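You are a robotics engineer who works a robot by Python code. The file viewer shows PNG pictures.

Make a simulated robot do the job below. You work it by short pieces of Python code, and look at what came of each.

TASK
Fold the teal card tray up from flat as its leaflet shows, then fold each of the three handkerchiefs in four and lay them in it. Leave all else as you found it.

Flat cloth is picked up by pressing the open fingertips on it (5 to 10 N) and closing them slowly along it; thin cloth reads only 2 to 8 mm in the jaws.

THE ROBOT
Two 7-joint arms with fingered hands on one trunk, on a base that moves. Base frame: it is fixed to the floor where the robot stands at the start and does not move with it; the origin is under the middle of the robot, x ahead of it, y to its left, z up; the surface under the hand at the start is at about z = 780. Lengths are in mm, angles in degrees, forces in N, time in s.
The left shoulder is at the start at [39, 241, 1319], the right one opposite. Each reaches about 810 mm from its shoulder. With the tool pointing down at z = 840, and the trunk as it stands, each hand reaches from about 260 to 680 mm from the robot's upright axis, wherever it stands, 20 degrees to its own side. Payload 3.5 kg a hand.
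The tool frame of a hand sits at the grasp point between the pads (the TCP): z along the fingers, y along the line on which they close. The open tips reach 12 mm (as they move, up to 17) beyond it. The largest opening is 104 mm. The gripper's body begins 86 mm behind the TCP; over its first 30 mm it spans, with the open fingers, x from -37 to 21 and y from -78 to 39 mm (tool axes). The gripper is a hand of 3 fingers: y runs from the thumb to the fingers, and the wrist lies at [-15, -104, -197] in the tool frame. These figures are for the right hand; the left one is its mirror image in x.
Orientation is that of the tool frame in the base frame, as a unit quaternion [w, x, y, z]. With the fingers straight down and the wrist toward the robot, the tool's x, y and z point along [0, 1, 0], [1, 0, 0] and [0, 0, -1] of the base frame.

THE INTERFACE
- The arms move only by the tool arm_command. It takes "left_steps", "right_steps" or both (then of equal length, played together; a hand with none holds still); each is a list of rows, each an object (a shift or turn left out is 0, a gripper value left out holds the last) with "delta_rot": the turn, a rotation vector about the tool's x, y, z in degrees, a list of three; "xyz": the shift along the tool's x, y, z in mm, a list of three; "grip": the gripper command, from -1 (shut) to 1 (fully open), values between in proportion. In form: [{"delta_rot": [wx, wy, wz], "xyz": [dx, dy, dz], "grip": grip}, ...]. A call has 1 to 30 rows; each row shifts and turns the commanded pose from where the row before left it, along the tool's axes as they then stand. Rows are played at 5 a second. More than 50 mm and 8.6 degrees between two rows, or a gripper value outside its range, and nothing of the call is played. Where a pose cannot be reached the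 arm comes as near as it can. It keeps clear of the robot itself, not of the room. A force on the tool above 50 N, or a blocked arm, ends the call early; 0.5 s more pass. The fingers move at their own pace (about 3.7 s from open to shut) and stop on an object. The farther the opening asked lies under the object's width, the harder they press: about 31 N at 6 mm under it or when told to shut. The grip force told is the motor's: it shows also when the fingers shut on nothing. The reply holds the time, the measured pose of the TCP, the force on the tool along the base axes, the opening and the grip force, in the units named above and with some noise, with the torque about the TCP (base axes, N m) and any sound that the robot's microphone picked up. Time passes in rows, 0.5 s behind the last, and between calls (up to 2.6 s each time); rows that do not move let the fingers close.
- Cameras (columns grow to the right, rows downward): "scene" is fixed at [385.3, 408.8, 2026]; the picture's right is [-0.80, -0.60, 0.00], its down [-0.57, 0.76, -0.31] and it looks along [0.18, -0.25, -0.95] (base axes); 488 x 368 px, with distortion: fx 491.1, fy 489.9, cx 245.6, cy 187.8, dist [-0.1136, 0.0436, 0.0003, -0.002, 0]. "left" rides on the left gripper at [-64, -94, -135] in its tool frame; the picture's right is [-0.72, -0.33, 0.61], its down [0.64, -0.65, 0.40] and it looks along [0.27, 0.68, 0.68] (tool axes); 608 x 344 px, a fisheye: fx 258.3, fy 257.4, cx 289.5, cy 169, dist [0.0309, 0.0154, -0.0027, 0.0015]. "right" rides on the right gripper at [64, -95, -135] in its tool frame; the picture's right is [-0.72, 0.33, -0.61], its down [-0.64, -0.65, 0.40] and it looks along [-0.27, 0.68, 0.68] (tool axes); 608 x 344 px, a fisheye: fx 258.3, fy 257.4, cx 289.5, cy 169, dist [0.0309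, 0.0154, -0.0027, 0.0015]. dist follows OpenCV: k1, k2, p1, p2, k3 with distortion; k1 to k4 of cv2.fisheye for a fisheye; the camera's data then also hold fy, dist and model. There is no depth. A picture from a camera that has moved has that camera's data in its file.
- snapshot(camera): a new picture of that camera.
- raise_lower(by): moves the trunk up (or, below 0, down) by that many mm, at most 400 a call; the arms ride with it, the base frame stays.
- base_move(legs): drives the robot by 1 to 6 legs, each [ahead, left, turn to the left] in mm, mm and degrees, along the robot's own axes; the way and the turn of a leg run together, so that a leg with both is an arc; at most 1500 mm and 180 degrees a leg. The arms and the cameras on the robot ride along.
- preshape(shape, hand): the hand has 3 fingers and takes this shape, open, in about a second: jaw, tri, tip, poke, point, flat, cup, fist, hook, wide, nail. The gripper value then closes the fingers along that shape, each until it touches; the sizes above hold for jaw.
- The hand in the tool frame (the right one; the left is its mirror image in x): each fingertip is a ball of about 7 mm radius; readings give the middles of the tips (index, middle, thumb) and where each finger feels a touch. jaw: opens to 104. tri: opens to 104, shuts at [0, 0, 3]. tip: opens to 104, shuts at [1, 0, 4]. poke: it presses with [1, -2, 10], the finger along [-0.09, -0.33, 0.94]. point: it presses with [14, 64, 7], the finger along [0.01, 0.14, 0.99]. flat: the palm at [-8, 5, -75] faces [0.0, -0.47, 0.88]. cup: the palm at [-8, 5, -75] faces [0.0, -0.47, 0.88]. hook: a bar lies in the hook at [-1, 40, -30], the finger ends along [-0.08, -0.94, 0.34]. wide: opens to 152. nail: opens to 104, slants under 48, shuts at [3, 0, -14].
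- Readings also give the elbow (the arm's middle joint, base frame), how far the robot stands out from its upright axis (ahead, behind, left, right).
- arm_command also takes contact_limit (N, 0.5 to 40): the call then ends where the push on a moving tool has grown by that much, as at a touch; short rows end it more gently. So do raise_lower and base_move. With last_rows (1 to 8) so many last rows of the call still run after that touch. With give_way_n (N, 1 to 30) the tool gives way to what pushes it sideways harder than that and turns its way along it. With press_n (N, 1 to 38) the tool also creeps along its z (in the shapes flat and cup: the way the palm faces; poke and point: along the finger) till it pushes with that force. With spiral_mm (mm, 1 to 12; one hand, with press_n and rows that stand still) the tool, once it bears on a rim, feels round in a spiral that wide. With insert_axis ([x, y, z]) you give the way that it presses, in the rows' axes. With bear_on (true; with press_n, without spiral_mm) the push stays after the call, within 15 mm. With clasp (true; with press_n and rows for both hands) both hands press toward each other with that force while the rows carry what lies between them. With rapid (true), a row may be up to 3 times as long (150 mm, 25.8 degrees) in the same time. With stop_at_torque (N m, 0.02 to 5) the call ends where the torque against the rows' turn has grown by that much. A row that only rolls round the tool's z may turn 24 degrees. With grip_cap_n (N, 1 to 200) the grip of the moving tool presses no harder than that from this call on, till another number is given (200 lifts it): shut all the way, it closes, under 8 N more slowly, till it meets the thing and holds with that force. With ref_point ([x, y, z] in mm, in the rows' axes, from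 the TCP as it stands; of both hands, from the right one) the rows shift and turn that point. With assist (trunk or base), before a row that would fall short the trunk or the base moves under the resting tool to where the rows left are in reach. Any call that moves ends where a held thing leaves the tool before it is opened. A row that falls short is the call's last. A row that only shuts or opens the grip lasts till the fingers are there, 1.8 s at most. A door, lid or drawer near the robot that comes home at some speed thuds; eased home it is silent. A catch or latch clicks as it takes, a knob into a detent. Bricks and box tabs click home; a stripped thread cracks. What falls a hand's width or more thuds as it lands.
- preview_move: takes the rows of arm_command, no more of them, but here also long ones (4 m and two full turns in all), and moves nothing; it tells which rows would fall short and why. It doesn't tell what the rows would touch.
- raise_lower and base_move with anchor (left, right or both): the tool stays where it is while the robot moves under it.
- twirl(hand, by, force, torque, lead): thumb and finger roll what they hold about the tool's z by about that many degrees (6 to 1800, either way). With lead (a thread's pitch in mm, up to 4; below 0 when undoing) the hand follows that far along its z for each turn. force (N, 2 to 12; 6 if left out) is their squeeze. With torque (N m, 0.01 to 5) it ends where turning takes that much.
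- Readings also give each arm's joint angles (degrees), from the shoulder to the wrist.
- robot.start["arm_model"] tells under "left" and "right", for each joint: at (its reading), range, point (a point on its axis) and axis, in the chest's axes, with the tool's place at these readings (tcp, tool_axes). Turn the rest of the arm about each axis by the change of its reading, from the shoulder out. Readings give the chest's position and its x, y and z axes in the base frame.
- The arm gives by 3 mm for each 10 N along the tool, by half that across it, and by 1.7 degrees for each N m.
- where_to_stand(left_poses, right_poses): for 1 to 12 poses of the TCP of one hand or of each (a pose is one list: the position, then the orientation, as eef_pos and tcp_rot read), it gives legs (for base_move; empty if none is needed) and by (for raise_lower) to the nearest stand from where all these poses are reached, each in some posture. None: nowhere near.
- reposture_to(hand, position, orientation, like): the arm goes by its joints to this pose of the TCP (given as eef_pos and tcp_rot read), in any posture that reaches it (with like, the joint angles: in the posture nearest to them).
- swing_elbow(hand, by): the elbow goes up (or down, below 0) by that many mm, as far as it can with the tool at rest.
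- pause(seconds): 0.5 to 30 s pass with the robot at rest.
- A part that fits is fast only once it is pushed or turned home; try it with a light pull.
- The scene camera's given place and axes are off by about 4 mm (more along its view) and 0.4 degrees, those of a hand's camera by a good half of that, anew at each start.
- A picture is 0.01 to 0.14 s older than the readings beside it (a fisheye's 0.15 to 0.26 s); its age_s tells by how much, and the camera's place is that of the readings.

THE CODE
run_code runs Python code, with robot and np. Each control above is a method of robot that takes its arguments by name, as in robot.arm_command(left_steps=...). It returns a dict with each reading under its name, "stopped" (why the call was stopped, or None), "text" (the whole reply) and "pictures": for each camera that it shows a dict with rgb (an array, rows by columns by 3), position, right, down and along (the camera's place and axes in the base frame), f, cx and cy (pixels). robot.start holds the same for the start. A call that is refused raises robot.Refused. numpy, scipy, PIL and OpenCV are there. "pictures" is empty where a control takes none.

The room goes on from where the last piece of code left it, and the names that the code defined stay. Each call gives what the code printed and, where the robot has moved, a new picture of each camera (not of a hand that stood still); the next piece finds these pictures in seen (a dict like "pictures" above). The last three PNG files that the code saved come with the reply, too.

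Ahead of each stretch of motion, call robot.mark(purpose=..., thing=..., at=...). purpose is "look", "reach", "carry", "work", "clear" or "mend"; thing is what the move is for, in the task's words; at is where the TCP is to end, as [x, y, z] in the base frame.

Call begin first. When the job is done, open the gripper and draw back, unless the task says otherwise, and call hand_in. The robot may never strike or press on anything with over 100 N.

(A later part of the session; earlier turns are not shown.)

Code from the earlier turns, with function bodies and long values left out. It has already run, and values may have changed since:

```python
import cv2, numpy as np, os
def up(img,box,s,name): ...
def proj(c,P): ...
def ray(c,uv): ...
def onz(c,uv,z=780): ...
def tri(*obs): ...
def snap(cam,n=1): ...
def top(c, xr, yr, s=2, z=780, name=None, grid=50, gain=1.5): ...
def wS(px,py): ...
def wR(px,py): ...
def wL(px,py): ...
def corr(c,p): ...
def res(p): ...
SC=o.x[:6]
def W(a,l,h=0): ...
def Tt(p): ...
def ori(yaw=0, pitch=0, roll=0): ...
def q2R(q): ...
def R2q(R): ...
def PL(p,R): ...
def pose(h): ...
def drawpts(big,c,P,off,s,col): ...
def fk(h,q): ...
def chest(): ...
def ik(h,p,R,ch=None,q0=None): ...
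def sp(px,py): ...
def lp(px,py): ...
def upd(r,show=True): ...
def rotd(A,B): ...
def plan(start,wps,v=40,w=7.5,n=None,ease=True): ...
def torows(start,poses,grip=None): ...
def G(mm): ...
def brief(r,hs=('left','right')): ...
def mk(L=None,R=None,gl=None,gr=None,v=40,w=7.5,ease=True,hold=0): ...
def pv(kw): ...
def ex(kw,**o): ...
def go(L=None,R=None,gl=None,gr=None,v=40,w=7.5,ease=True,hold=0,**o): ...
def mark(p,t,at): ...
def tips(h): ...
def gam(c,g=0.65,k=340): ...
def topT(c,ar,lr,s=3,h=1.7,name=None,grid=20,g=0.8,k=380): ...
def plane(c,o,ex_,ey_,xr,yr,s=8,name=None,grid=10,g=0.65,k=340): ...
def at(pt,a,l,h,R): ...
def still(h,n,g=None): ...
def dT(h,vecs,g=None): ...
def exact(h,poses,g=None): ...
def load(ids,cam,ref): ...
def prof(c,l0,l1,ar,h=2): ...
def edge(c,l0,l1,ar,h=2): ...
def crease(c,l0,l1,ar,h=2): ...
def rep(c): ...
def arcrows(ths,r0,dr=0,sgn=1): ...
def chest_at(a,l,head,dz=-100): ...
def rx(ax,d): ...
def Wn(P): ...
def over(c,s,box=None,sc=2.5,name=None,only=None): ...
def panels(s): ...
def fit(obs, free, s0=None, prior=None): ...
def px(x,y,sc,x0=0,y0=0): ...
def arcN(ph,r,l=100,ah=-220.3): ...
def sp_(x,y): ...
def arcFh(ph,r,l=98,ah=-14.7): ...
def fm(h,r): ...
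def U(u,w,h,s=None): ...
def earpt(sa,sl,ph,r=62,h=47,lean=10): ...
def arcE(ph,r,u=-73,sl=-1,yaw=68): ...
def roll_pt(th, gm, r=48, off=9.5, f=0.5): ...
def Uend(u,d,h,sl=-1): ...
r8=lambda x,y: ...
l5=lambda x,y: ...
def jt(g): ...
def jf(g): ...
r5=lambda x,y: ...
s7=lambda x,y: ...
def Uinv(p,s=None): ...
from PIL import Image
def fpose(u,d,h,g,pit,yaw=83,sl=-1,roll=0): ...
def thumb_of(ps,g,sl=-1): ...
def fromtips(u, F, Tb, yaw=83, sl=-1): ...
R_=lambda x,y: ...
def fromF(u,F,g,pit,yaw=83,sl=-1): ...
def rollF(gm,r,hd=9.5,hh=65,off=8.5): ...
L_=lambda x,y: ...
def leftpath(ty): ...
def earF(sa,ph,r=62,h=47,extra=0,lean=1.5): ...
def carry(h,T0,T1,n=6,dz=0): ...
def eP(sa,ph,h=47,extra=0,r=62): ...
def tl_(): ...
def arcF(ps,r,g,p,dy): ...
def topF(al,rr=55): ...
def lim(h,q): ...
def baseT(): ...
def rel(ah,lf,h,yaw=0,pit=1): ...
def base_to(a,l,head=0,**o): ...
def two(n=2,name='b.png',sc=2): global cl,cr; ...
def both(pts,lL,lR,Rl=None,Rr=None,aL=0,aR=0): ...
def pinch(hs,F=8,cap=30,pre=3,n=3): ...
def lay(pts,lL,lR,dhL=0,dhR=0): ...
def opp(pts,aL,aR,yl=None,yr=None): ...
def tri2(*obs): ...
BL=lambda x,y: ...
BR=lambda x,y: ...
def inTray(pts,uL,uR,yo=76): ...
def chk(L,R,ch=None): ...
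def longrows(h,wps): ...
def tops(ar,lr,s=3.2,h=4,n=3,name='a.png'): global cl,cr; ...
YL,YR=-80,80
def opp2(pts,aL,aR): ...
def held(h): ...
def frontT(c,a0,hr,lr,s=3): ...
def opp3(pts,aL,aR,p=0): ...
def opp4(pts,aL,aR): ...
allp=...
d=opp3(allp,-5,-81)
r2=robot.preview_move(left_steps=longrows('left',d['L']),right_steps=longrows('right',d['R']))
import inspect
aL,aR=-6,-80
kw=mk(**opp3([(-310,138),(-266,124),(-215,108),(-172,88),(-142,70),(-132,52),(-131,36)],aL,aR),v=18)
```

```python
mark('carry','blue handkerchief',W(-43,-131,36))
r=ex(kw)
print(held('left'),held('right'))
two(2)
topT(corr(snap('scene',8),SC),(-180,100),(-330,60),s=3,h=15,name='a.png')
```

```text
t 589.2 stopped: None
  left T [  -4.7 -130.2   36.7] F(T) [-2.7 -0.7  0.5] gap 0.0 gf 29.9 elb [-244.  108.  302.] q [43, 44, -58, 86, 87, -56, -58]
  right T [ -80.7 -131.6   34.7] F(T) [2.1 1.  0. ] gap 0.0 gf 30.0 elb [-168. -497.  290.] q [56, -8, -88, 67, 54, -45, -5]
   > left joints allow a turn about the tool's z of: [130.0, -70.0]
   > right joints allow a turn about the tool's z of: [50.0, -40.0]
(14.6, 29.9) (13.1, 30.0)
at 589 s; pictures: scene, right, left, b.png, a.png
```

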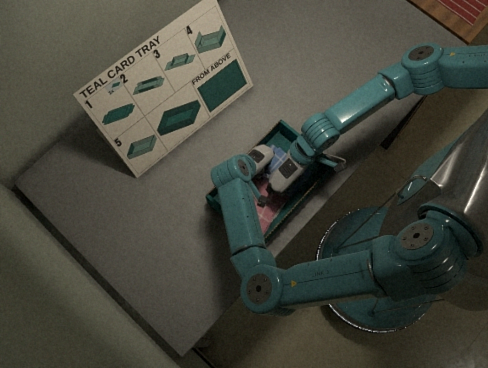

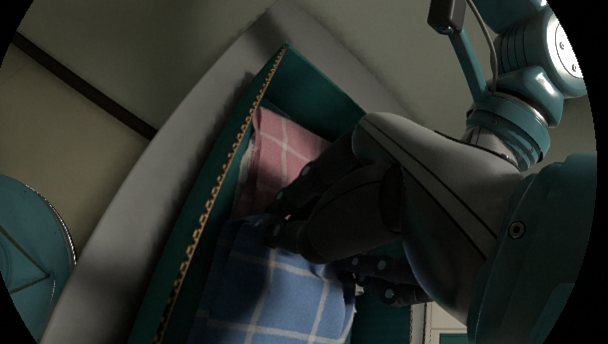

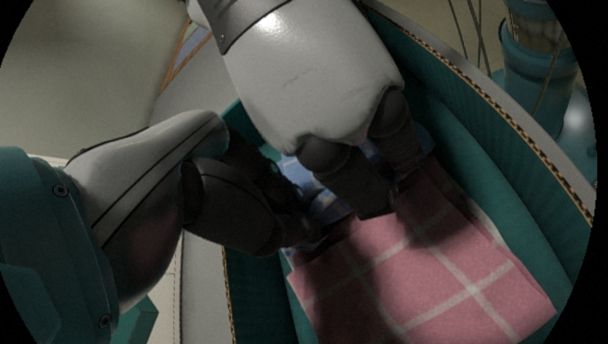

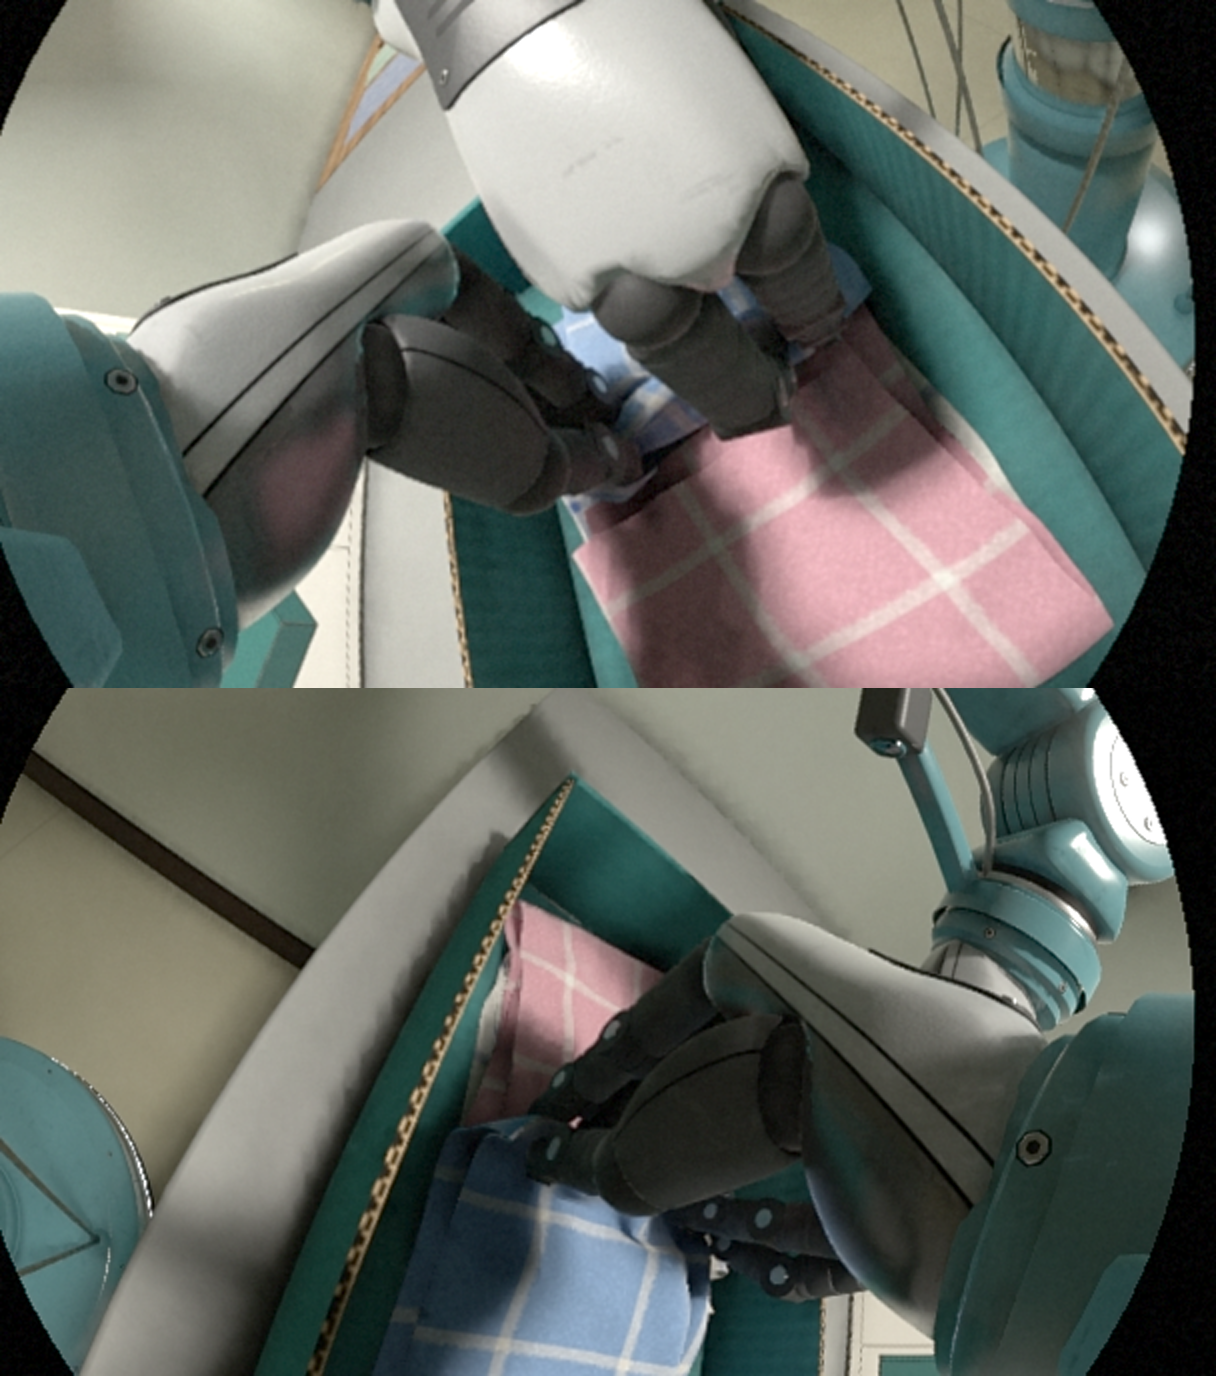

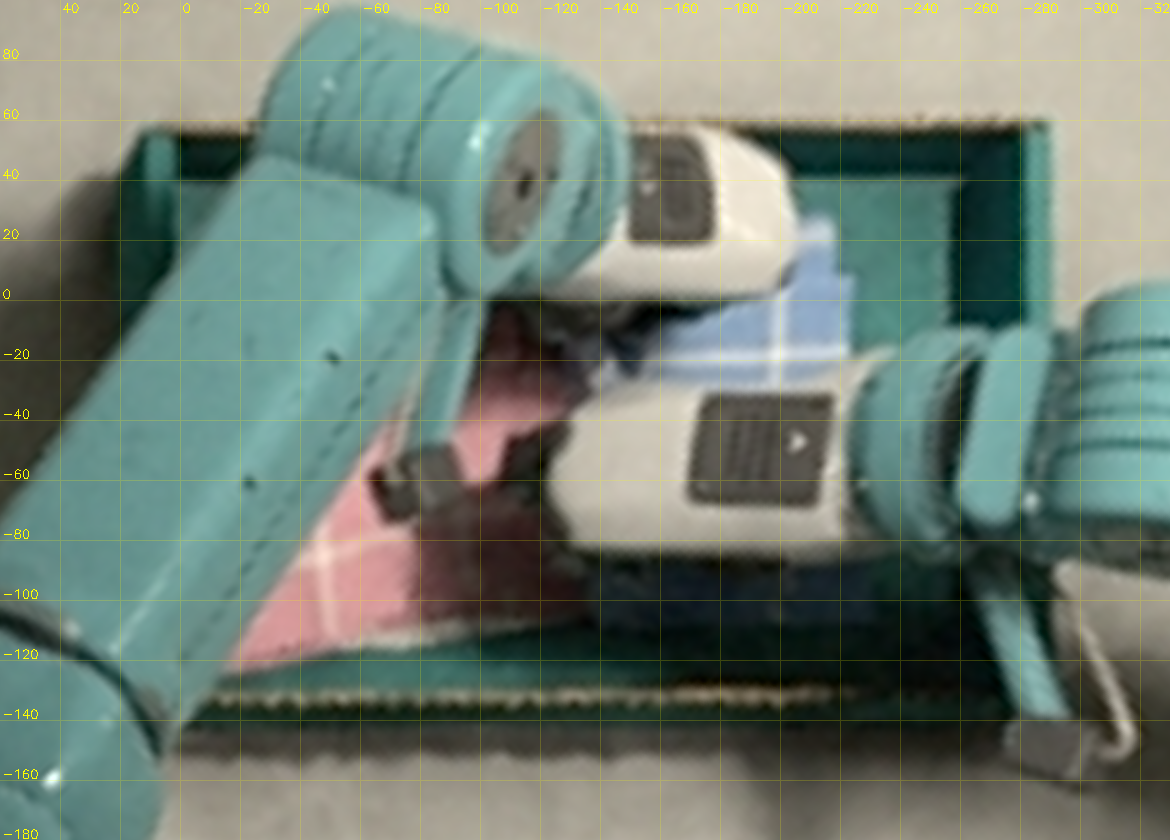

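```python
cl=snap('left',6);cr=snap('right',6)
a=gam(cl,0.6,330)[120:300,240:480];b=gam(cr,0.6,330)[164:344,170:410]
Image.fromarray(np.vstack([cv2.resize(x,None,fx=4,fy=4,interpolation=cv2.INTER_CUBIC) for x in(a,b)])).save('b.png')
```

```text
at 589 s; pictures: b.png
```

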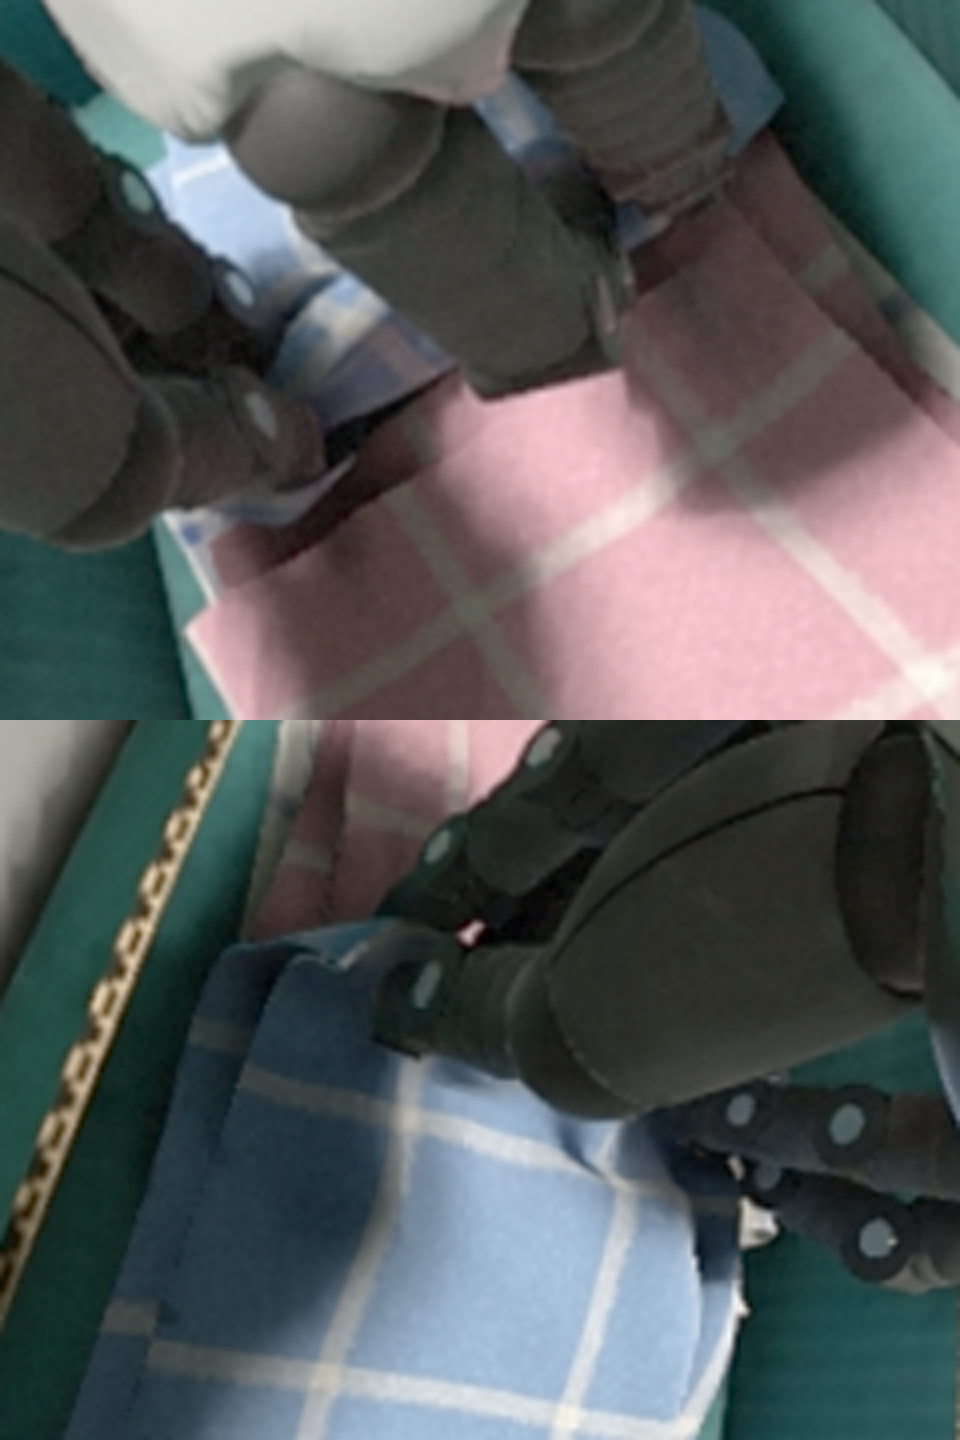

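```python
mark('clear','blue handkerchief',W(-43,-120,120))
r=upd(robot.arm_command(left_steps=[{'grip':G(26)}],right_steps=[{'grip':G(26)}]),False);brief(r,['left','right'])
kw=mk(**opp3([(-127,46),(-121,62),(-119,80),(-121,120)],aL,aR),v=16)
r=ex(kw)
two(3)
topT(corr(snap('scene',8),SC),(-180,100),(-330,60),s=3,h=15,name='a.png')
```

```text
t 590.4 stopped: None
  left T [  -3.8 -130.5   37.3] F(T) [-0.2 -0.1  0.4] gap 27.4 gf 0.2 elb [-244.  108.  302.] q [43, 44, -58, 86, 87, -56, -58]
  right T [ -81.5 -131.7   34.5] F(T) [-0.5  0.3  0.2] gap 27.9 gf 0.0 elb [-169. -497.  290.] q [56, -7, -88, 67, 54, -45, -5]
   > left_mean force: [-1.14, -0.35, 0.52]
   > right_mean force: [0.41, 0.56, 0.12]
   > left joints allow a turn about the tool's z of: [130.0, -70.0]
   > right joints allow a turn about the tool's z of: [50.0, -40.0]
t 592.3 stopped: None
  left T [  -6.1 -120.7  120.4] F(T) [-0.   0.1  0.3] gap 27.3 gf 0.0 elb [-243.  135.  339.] q [49, 51, -57, 97, 89, -62, -49]
  right T [ -79.6 -120.9  119.3] F(T) [-0.5  1.  -0.4] gap 27.6 gf 0.1 elb [-140. -499.  335.] q [66, -7, -87, 77, 58, -53, 4]
   > left joints allow a turn about the tool's z of: [150.0, -70.0]
   > right joints allow a turn about the tool's z of: [70.0, -50.0]
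at 592 s; pictures: scene, right, left, b.png, a.png
```

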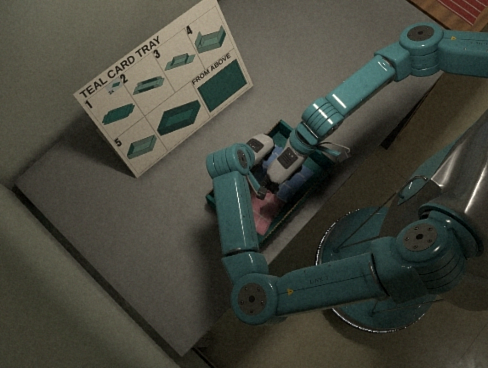

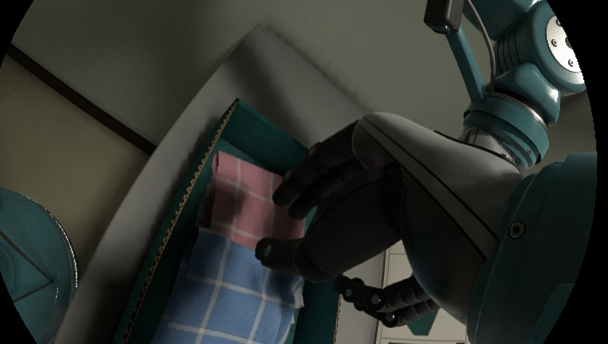

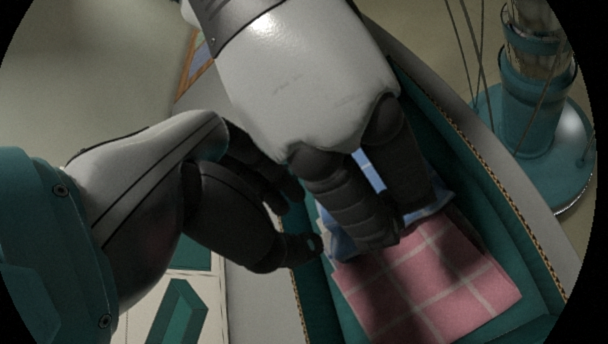

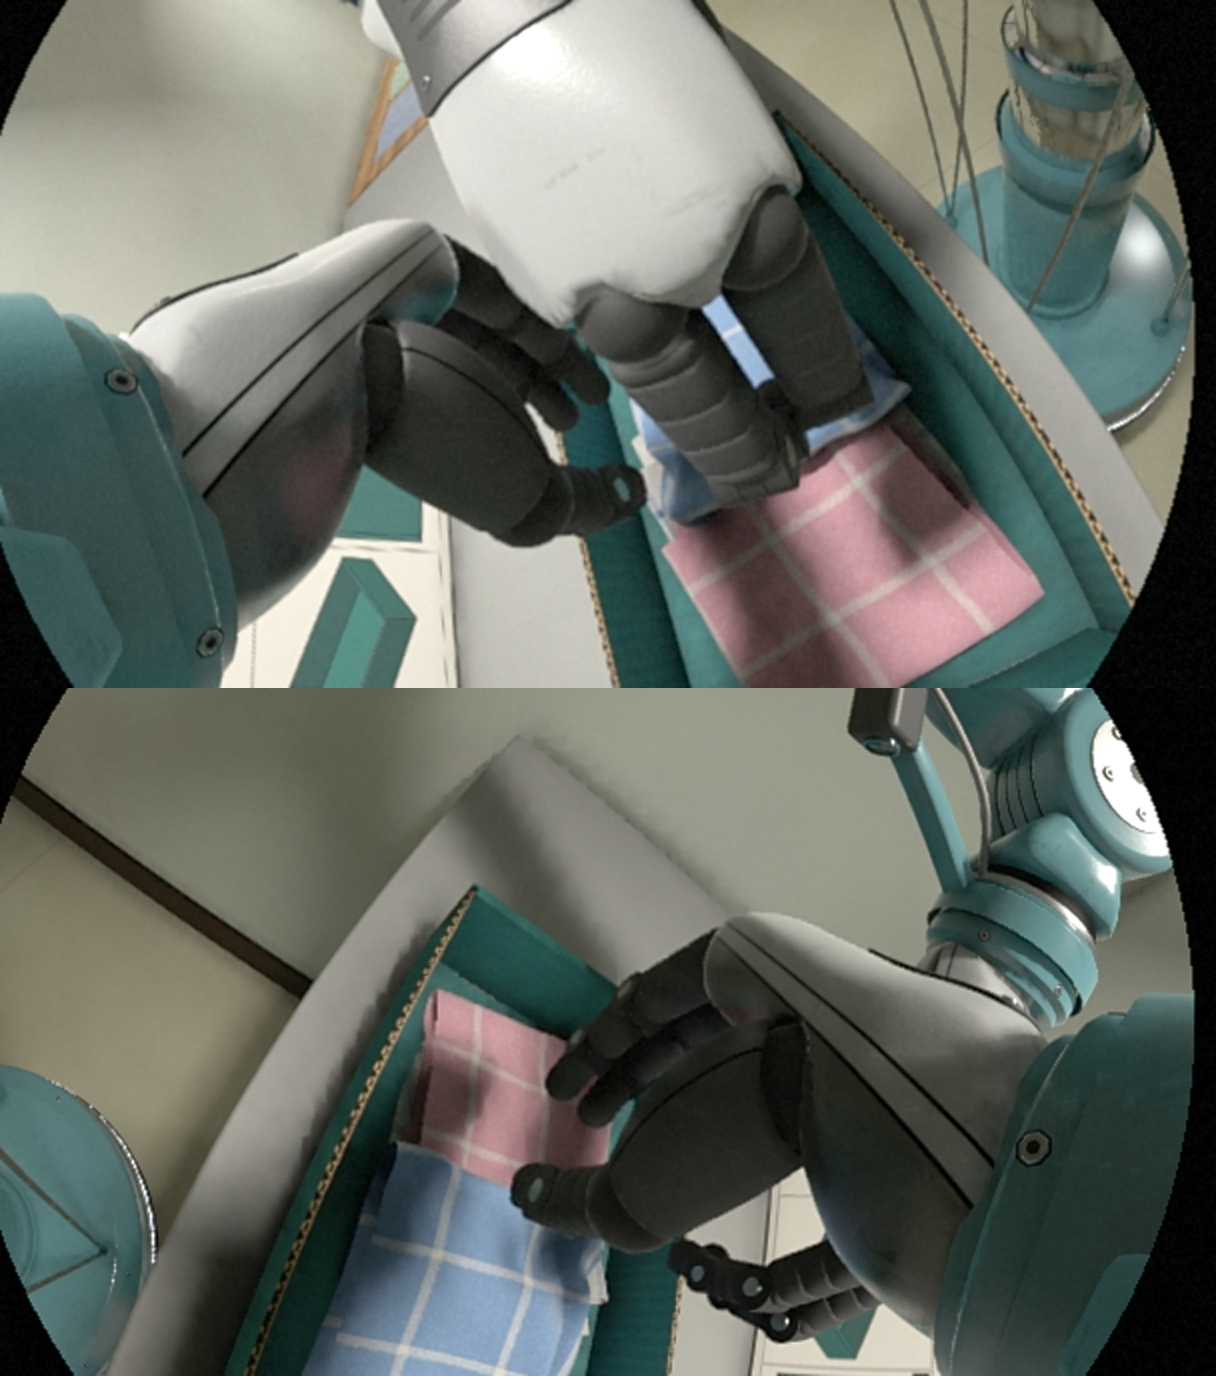

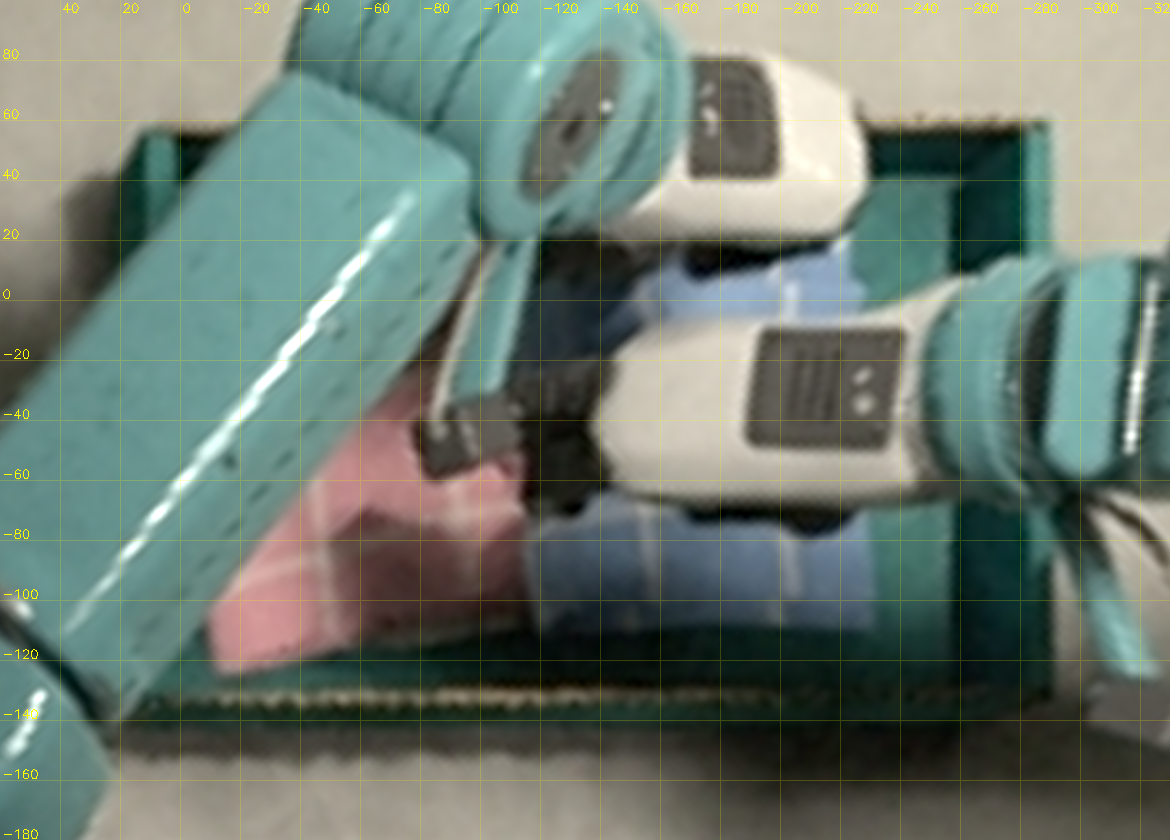

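```python
L=[(W(-20,-220,140),ori(-40,0)),(W(-60,-340,160),ori(-6,0))]
R=[(W(-75,-320,140),ori(42,0)),(W(-60,-540,160),ori(6,0))]
kw=mk(L=L,R=R,gl=lambda s:G(26) if s<0.25 else 1.0,gr=lambda s:G(26) if s<0.25 else 1.0,v=40)
r=pv(kw)
if 'every row is in reach' in r['text']:
    mark('clear','blue handkerchief',W(-60,-340,160))
    r=ex(kw)
    two(4)
    topT(corr(snap('scene',10),SC),(-180,100),(-330,60),s=3,h=15,name='a.png')
```

```text
preview 12 rows: every row is in reach
left fingertips at the last pose, as now bent (base frame): [[552.0, -172.0, 936.0], [556.0, -155.0, 937.0], [513.0, -157.0, 937.0]]
right fingertips at the last pose, as now bent (base frame): [[530.0, -354.0, 936.0], [530.0, -371.0, 936.0], [489.0, -360.0, 937.0]]
t 595.1 stopped: None
  left T [ -60.5 -339.6  160.6] F(T) [ 0.1 -0.1  0.5] gap 94.5 gf 0.1 elb [-207.  -60.  244.] q [42, 9, -66, 118, 6, -106, 64]
  right T [ -62.8 -539.8  160.1] F(T) [-1.1  0.7 -0.3] gap 97.2 gf 0.1 elb [-275. -822.  372.] q [51, 63, -70, 138, 28, -76, 70]
   > left joints allow a turn about the tool's z of: [240.0, -10.0]
   > right joints allow a turn about the tool's z of: [90.0, -240.0]
at 597 s; pictures: scene, right, left, b.png, a.png
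```

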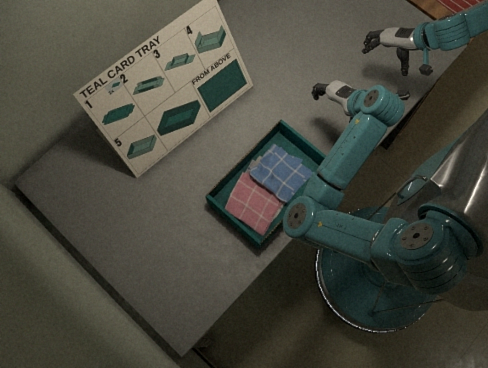

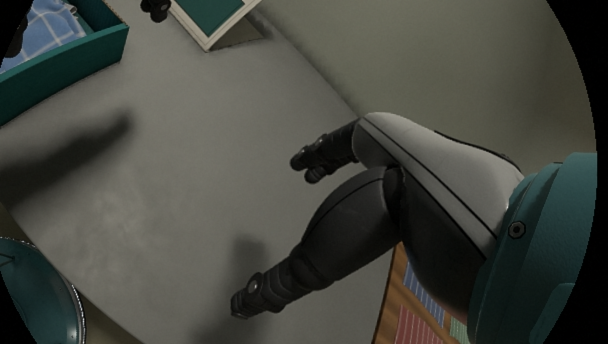

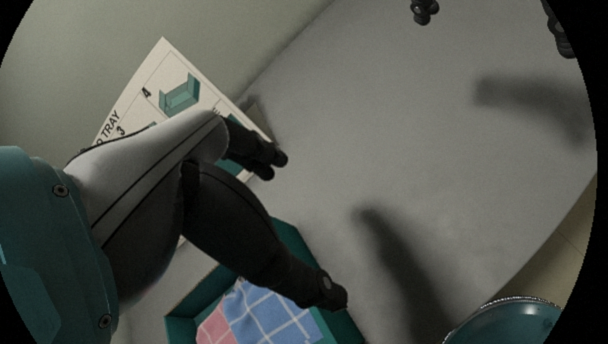

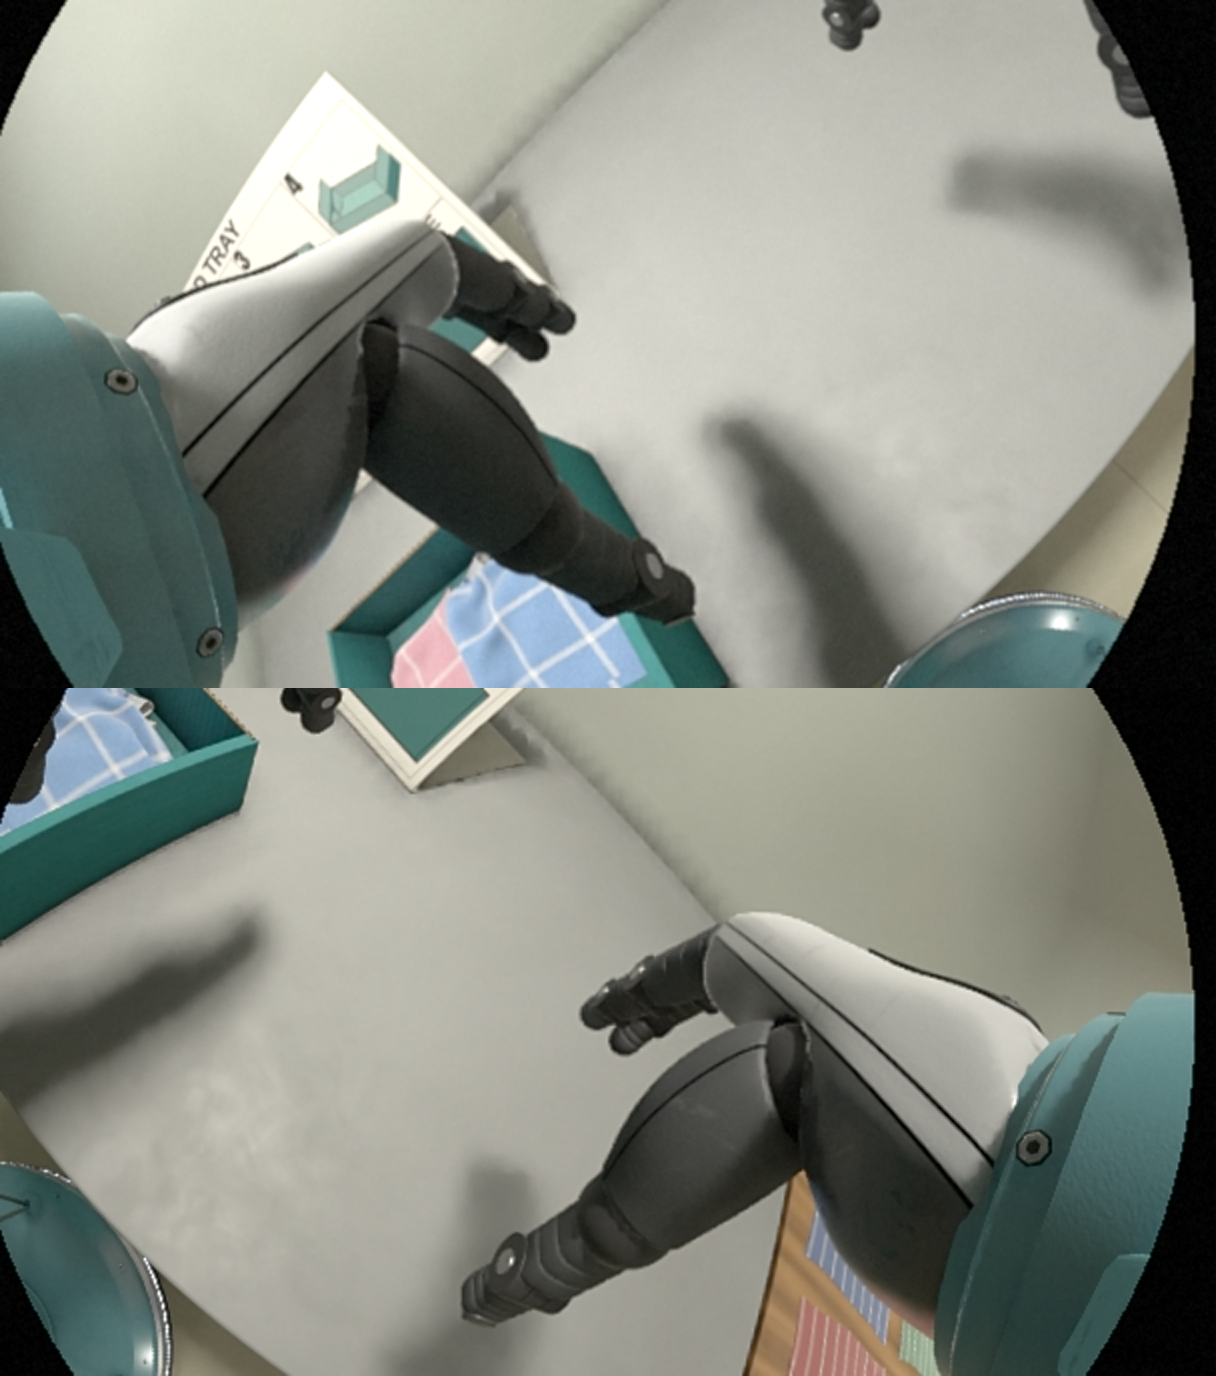

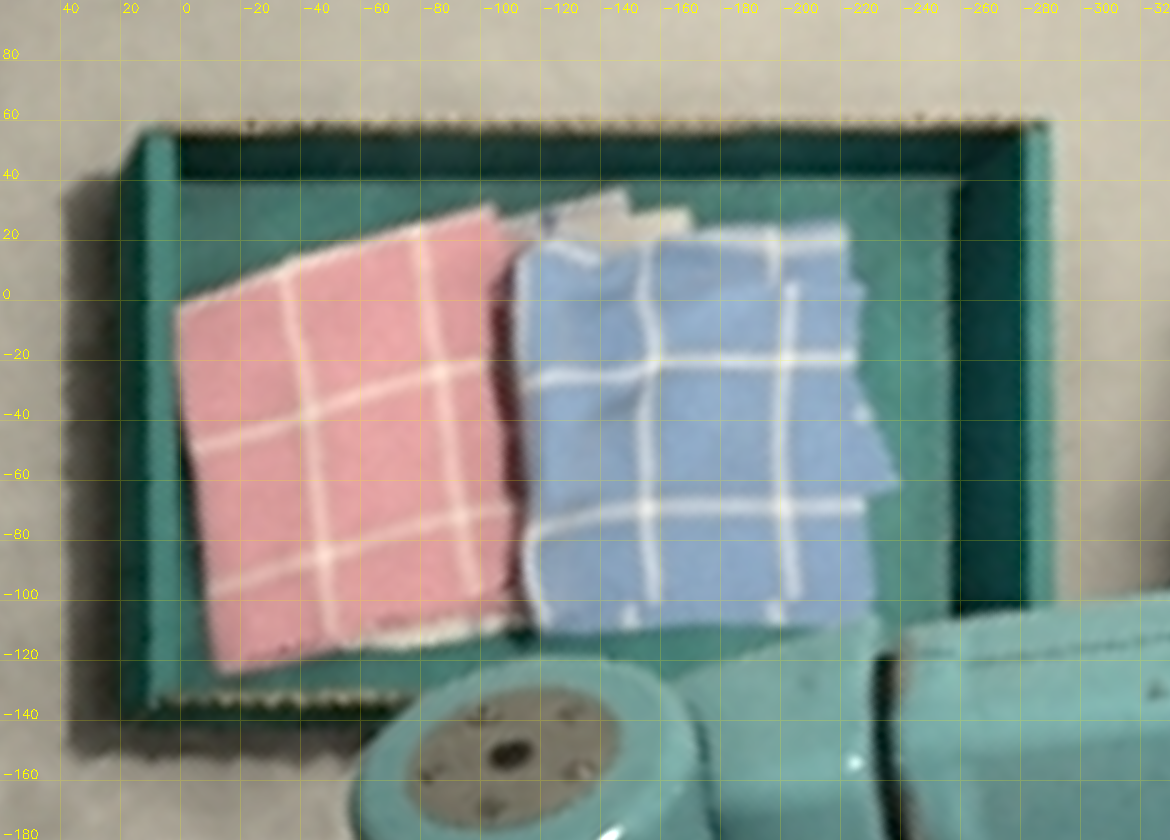

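```python
cs=corr(snap('scene',24),SC)
topT(cs,(-140,60),(-270,-70),s=5,h=15,name='a.png')
cl=snap('left',10);cr=snap('right',10)
a=gam(cl,0.7,330)[240:344,170:370];b=gam(cr,0.7,330)[0:104,0:200]
Image.fromarray(np.vstack([cv2.resize(x,None,fx=6,fy=6,interpolation=cv2.INTER_CUBIC) for x in(a,b)])).save('b.png')
import os,glob
print(sorted(glob.glob('*.png')))
```

```text
['a.png', 'b.png', 'c.png', 'l.png', 'l2.png', 'r.png', 's.png', 't.png']
at 604 s; pictures: a.png, b.png
```

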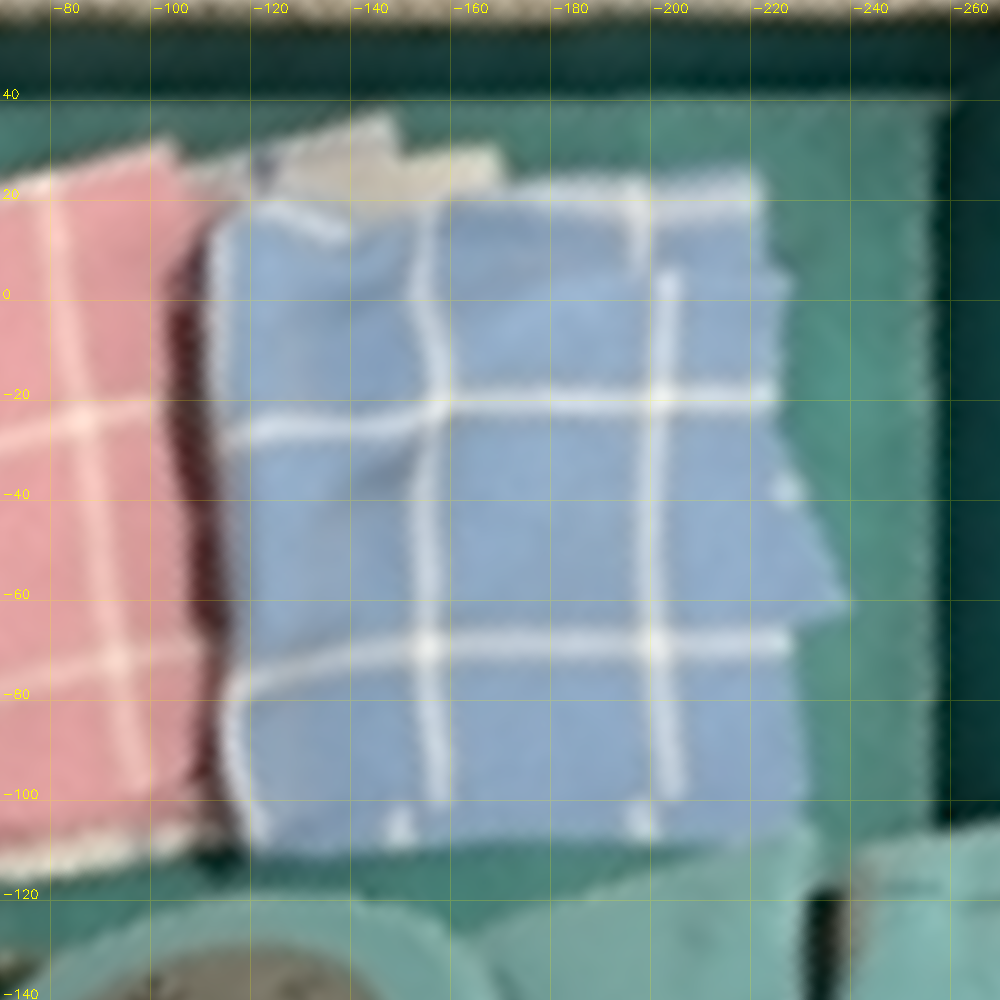

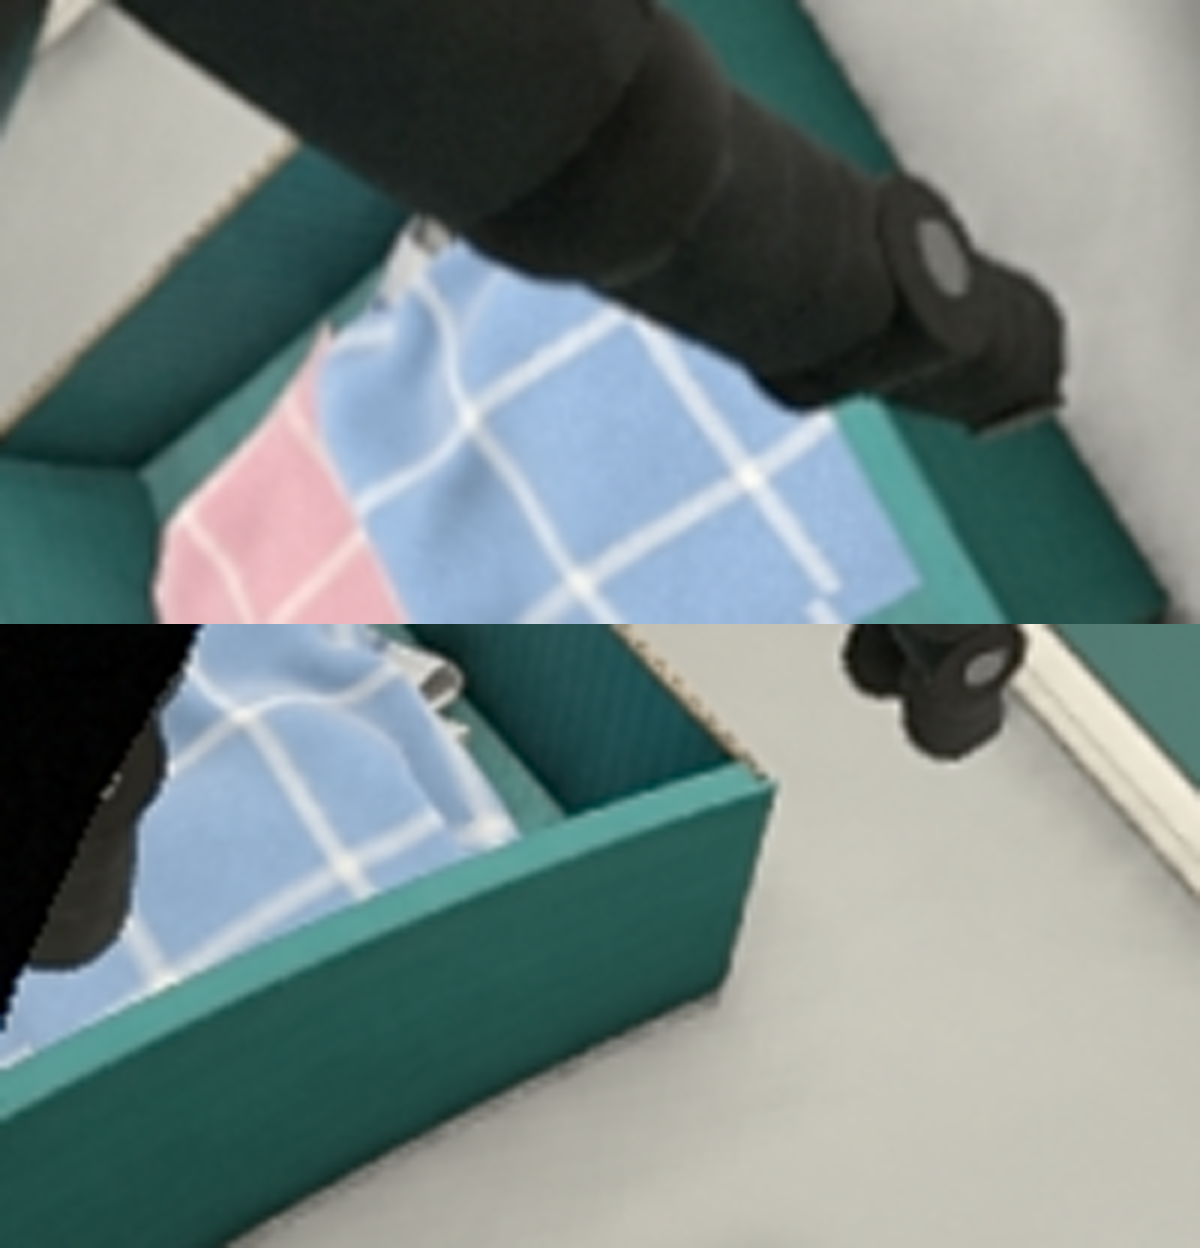

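```python
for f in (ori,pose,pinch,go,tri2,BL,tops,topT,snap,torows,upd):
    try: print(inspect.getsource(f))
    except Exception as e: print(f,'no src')
print(Tt(np.array(cs['position'])))
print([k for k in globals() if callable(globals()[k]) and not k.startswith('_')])
```

```text
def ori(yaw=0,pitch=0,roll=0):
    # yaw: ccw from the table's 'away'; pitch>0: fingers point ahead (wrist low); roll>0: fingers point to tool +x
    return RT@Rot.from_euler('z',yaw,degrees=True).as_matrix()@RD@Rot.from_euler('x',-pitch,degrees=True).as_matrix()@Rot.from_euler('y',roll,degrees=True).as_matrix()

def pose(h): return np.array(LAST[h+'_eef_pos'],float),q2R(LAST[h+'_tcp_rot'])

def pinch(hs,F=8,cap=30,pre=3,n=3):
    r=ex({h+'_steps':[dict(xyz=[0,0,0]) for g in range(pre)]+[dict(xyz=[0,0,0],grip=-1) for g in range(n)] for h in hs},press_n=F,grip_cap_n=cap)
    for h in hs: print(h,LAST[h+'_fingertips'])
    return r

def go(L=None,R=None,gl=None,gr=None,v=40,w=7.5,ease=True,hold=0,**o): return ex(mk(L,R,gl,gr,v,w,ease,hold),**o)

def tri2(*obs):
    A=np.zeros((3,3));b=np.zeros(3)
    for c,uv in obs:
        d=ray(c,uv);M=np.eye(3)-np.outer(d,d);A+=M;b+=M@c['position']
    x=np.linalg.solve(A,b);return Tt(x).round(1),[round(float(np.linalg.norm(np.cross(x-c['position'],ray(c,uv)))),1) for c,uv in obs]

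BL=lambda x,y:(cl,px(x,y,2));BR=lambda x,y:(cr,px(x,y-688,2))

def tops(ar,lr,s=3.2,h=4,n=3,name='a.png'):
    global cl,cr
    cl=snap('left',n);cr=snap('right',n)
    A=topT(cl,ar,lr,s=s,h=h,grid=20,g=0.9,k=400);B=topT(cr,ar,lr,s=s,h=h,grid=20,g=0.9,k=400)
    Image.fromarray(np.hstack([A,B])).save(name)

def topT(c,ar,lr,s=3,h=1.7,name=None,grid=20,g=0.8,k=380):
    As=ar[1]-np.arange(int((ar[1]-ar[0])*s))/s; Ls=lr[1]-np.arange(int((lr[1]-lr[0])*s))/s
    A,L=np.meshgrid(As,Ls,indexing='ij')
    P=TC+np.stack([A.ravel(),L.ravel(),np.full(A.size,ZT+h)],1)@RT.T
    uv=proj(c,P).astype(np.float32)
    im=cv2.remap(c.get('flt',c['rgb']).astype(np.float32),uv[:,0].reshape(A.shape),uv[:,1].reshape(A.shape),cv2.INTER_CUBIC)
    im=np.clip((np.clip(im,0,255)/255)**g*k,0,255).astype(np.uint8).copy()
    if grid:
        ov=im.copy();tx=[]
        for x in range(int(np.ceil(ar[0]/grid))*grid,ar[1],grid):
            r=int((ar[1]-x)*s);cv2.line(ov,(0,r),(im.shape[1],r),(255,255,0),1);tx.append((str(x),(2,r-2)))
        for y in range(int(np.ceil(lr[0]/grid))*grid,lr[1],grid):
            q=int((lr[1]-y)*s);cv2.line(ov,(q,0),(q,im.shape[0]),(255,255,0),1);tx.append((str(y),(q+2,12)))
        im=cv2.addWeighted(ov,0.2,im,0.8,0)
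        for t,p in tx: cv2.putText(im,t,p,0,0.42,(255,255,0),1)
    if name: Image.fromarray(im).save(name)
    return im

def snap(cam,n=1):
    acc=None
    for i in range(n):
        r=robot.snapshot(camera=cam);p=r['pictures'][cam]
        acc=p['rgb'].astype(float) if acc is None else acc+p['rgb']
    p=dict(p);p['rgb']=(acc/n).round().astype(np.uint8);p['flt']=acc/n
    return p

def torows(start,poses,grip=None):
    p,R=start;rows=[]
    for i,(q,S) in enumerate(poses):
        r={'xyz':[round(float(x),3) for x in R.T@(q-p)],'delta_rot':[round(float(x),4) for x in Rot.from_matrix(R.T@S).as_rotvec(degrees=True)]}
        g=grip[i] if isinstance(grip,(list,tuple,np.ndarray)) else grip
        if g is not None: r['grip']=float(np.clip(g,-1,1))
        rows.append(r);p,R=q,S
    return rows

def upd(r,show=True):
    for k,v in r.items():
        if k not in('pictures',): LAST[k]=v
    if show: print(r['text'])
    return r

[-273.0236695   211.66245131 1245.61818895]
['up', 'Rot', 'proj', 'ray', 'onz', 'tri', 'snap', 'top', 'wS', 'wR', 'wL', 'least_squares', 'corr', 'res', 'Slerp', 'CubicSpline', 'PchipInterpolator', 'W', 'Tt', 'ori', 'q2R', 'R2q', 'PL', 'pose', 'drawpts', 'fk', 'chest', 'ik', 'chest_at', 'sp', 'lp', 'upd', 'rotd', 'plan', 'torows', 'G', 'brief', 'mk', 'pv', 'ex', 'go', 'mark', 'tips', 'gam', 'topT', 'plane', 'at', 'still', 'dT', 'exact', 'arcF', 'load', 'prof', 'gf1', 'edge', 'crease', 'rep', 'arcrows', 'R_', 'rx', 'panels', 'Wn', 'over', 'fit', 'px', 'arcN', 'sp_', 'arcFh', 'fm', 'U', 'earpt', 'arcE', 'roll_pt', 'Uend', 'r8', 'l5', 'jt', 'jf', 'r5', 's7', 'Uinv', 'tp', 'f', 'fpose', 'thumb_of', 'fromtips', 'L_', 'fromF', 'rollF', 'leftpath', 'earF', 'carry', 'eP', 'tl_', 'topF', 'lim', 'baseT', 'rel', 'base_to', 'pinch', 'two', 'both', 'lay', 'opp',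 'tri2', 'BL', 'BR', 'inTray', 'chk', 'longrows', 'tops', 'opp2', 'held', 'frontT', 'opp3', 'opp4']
at 604 s; pictures: none, as the robot has not moved
```

Request:
hand_in()

```text
Handed in.
```

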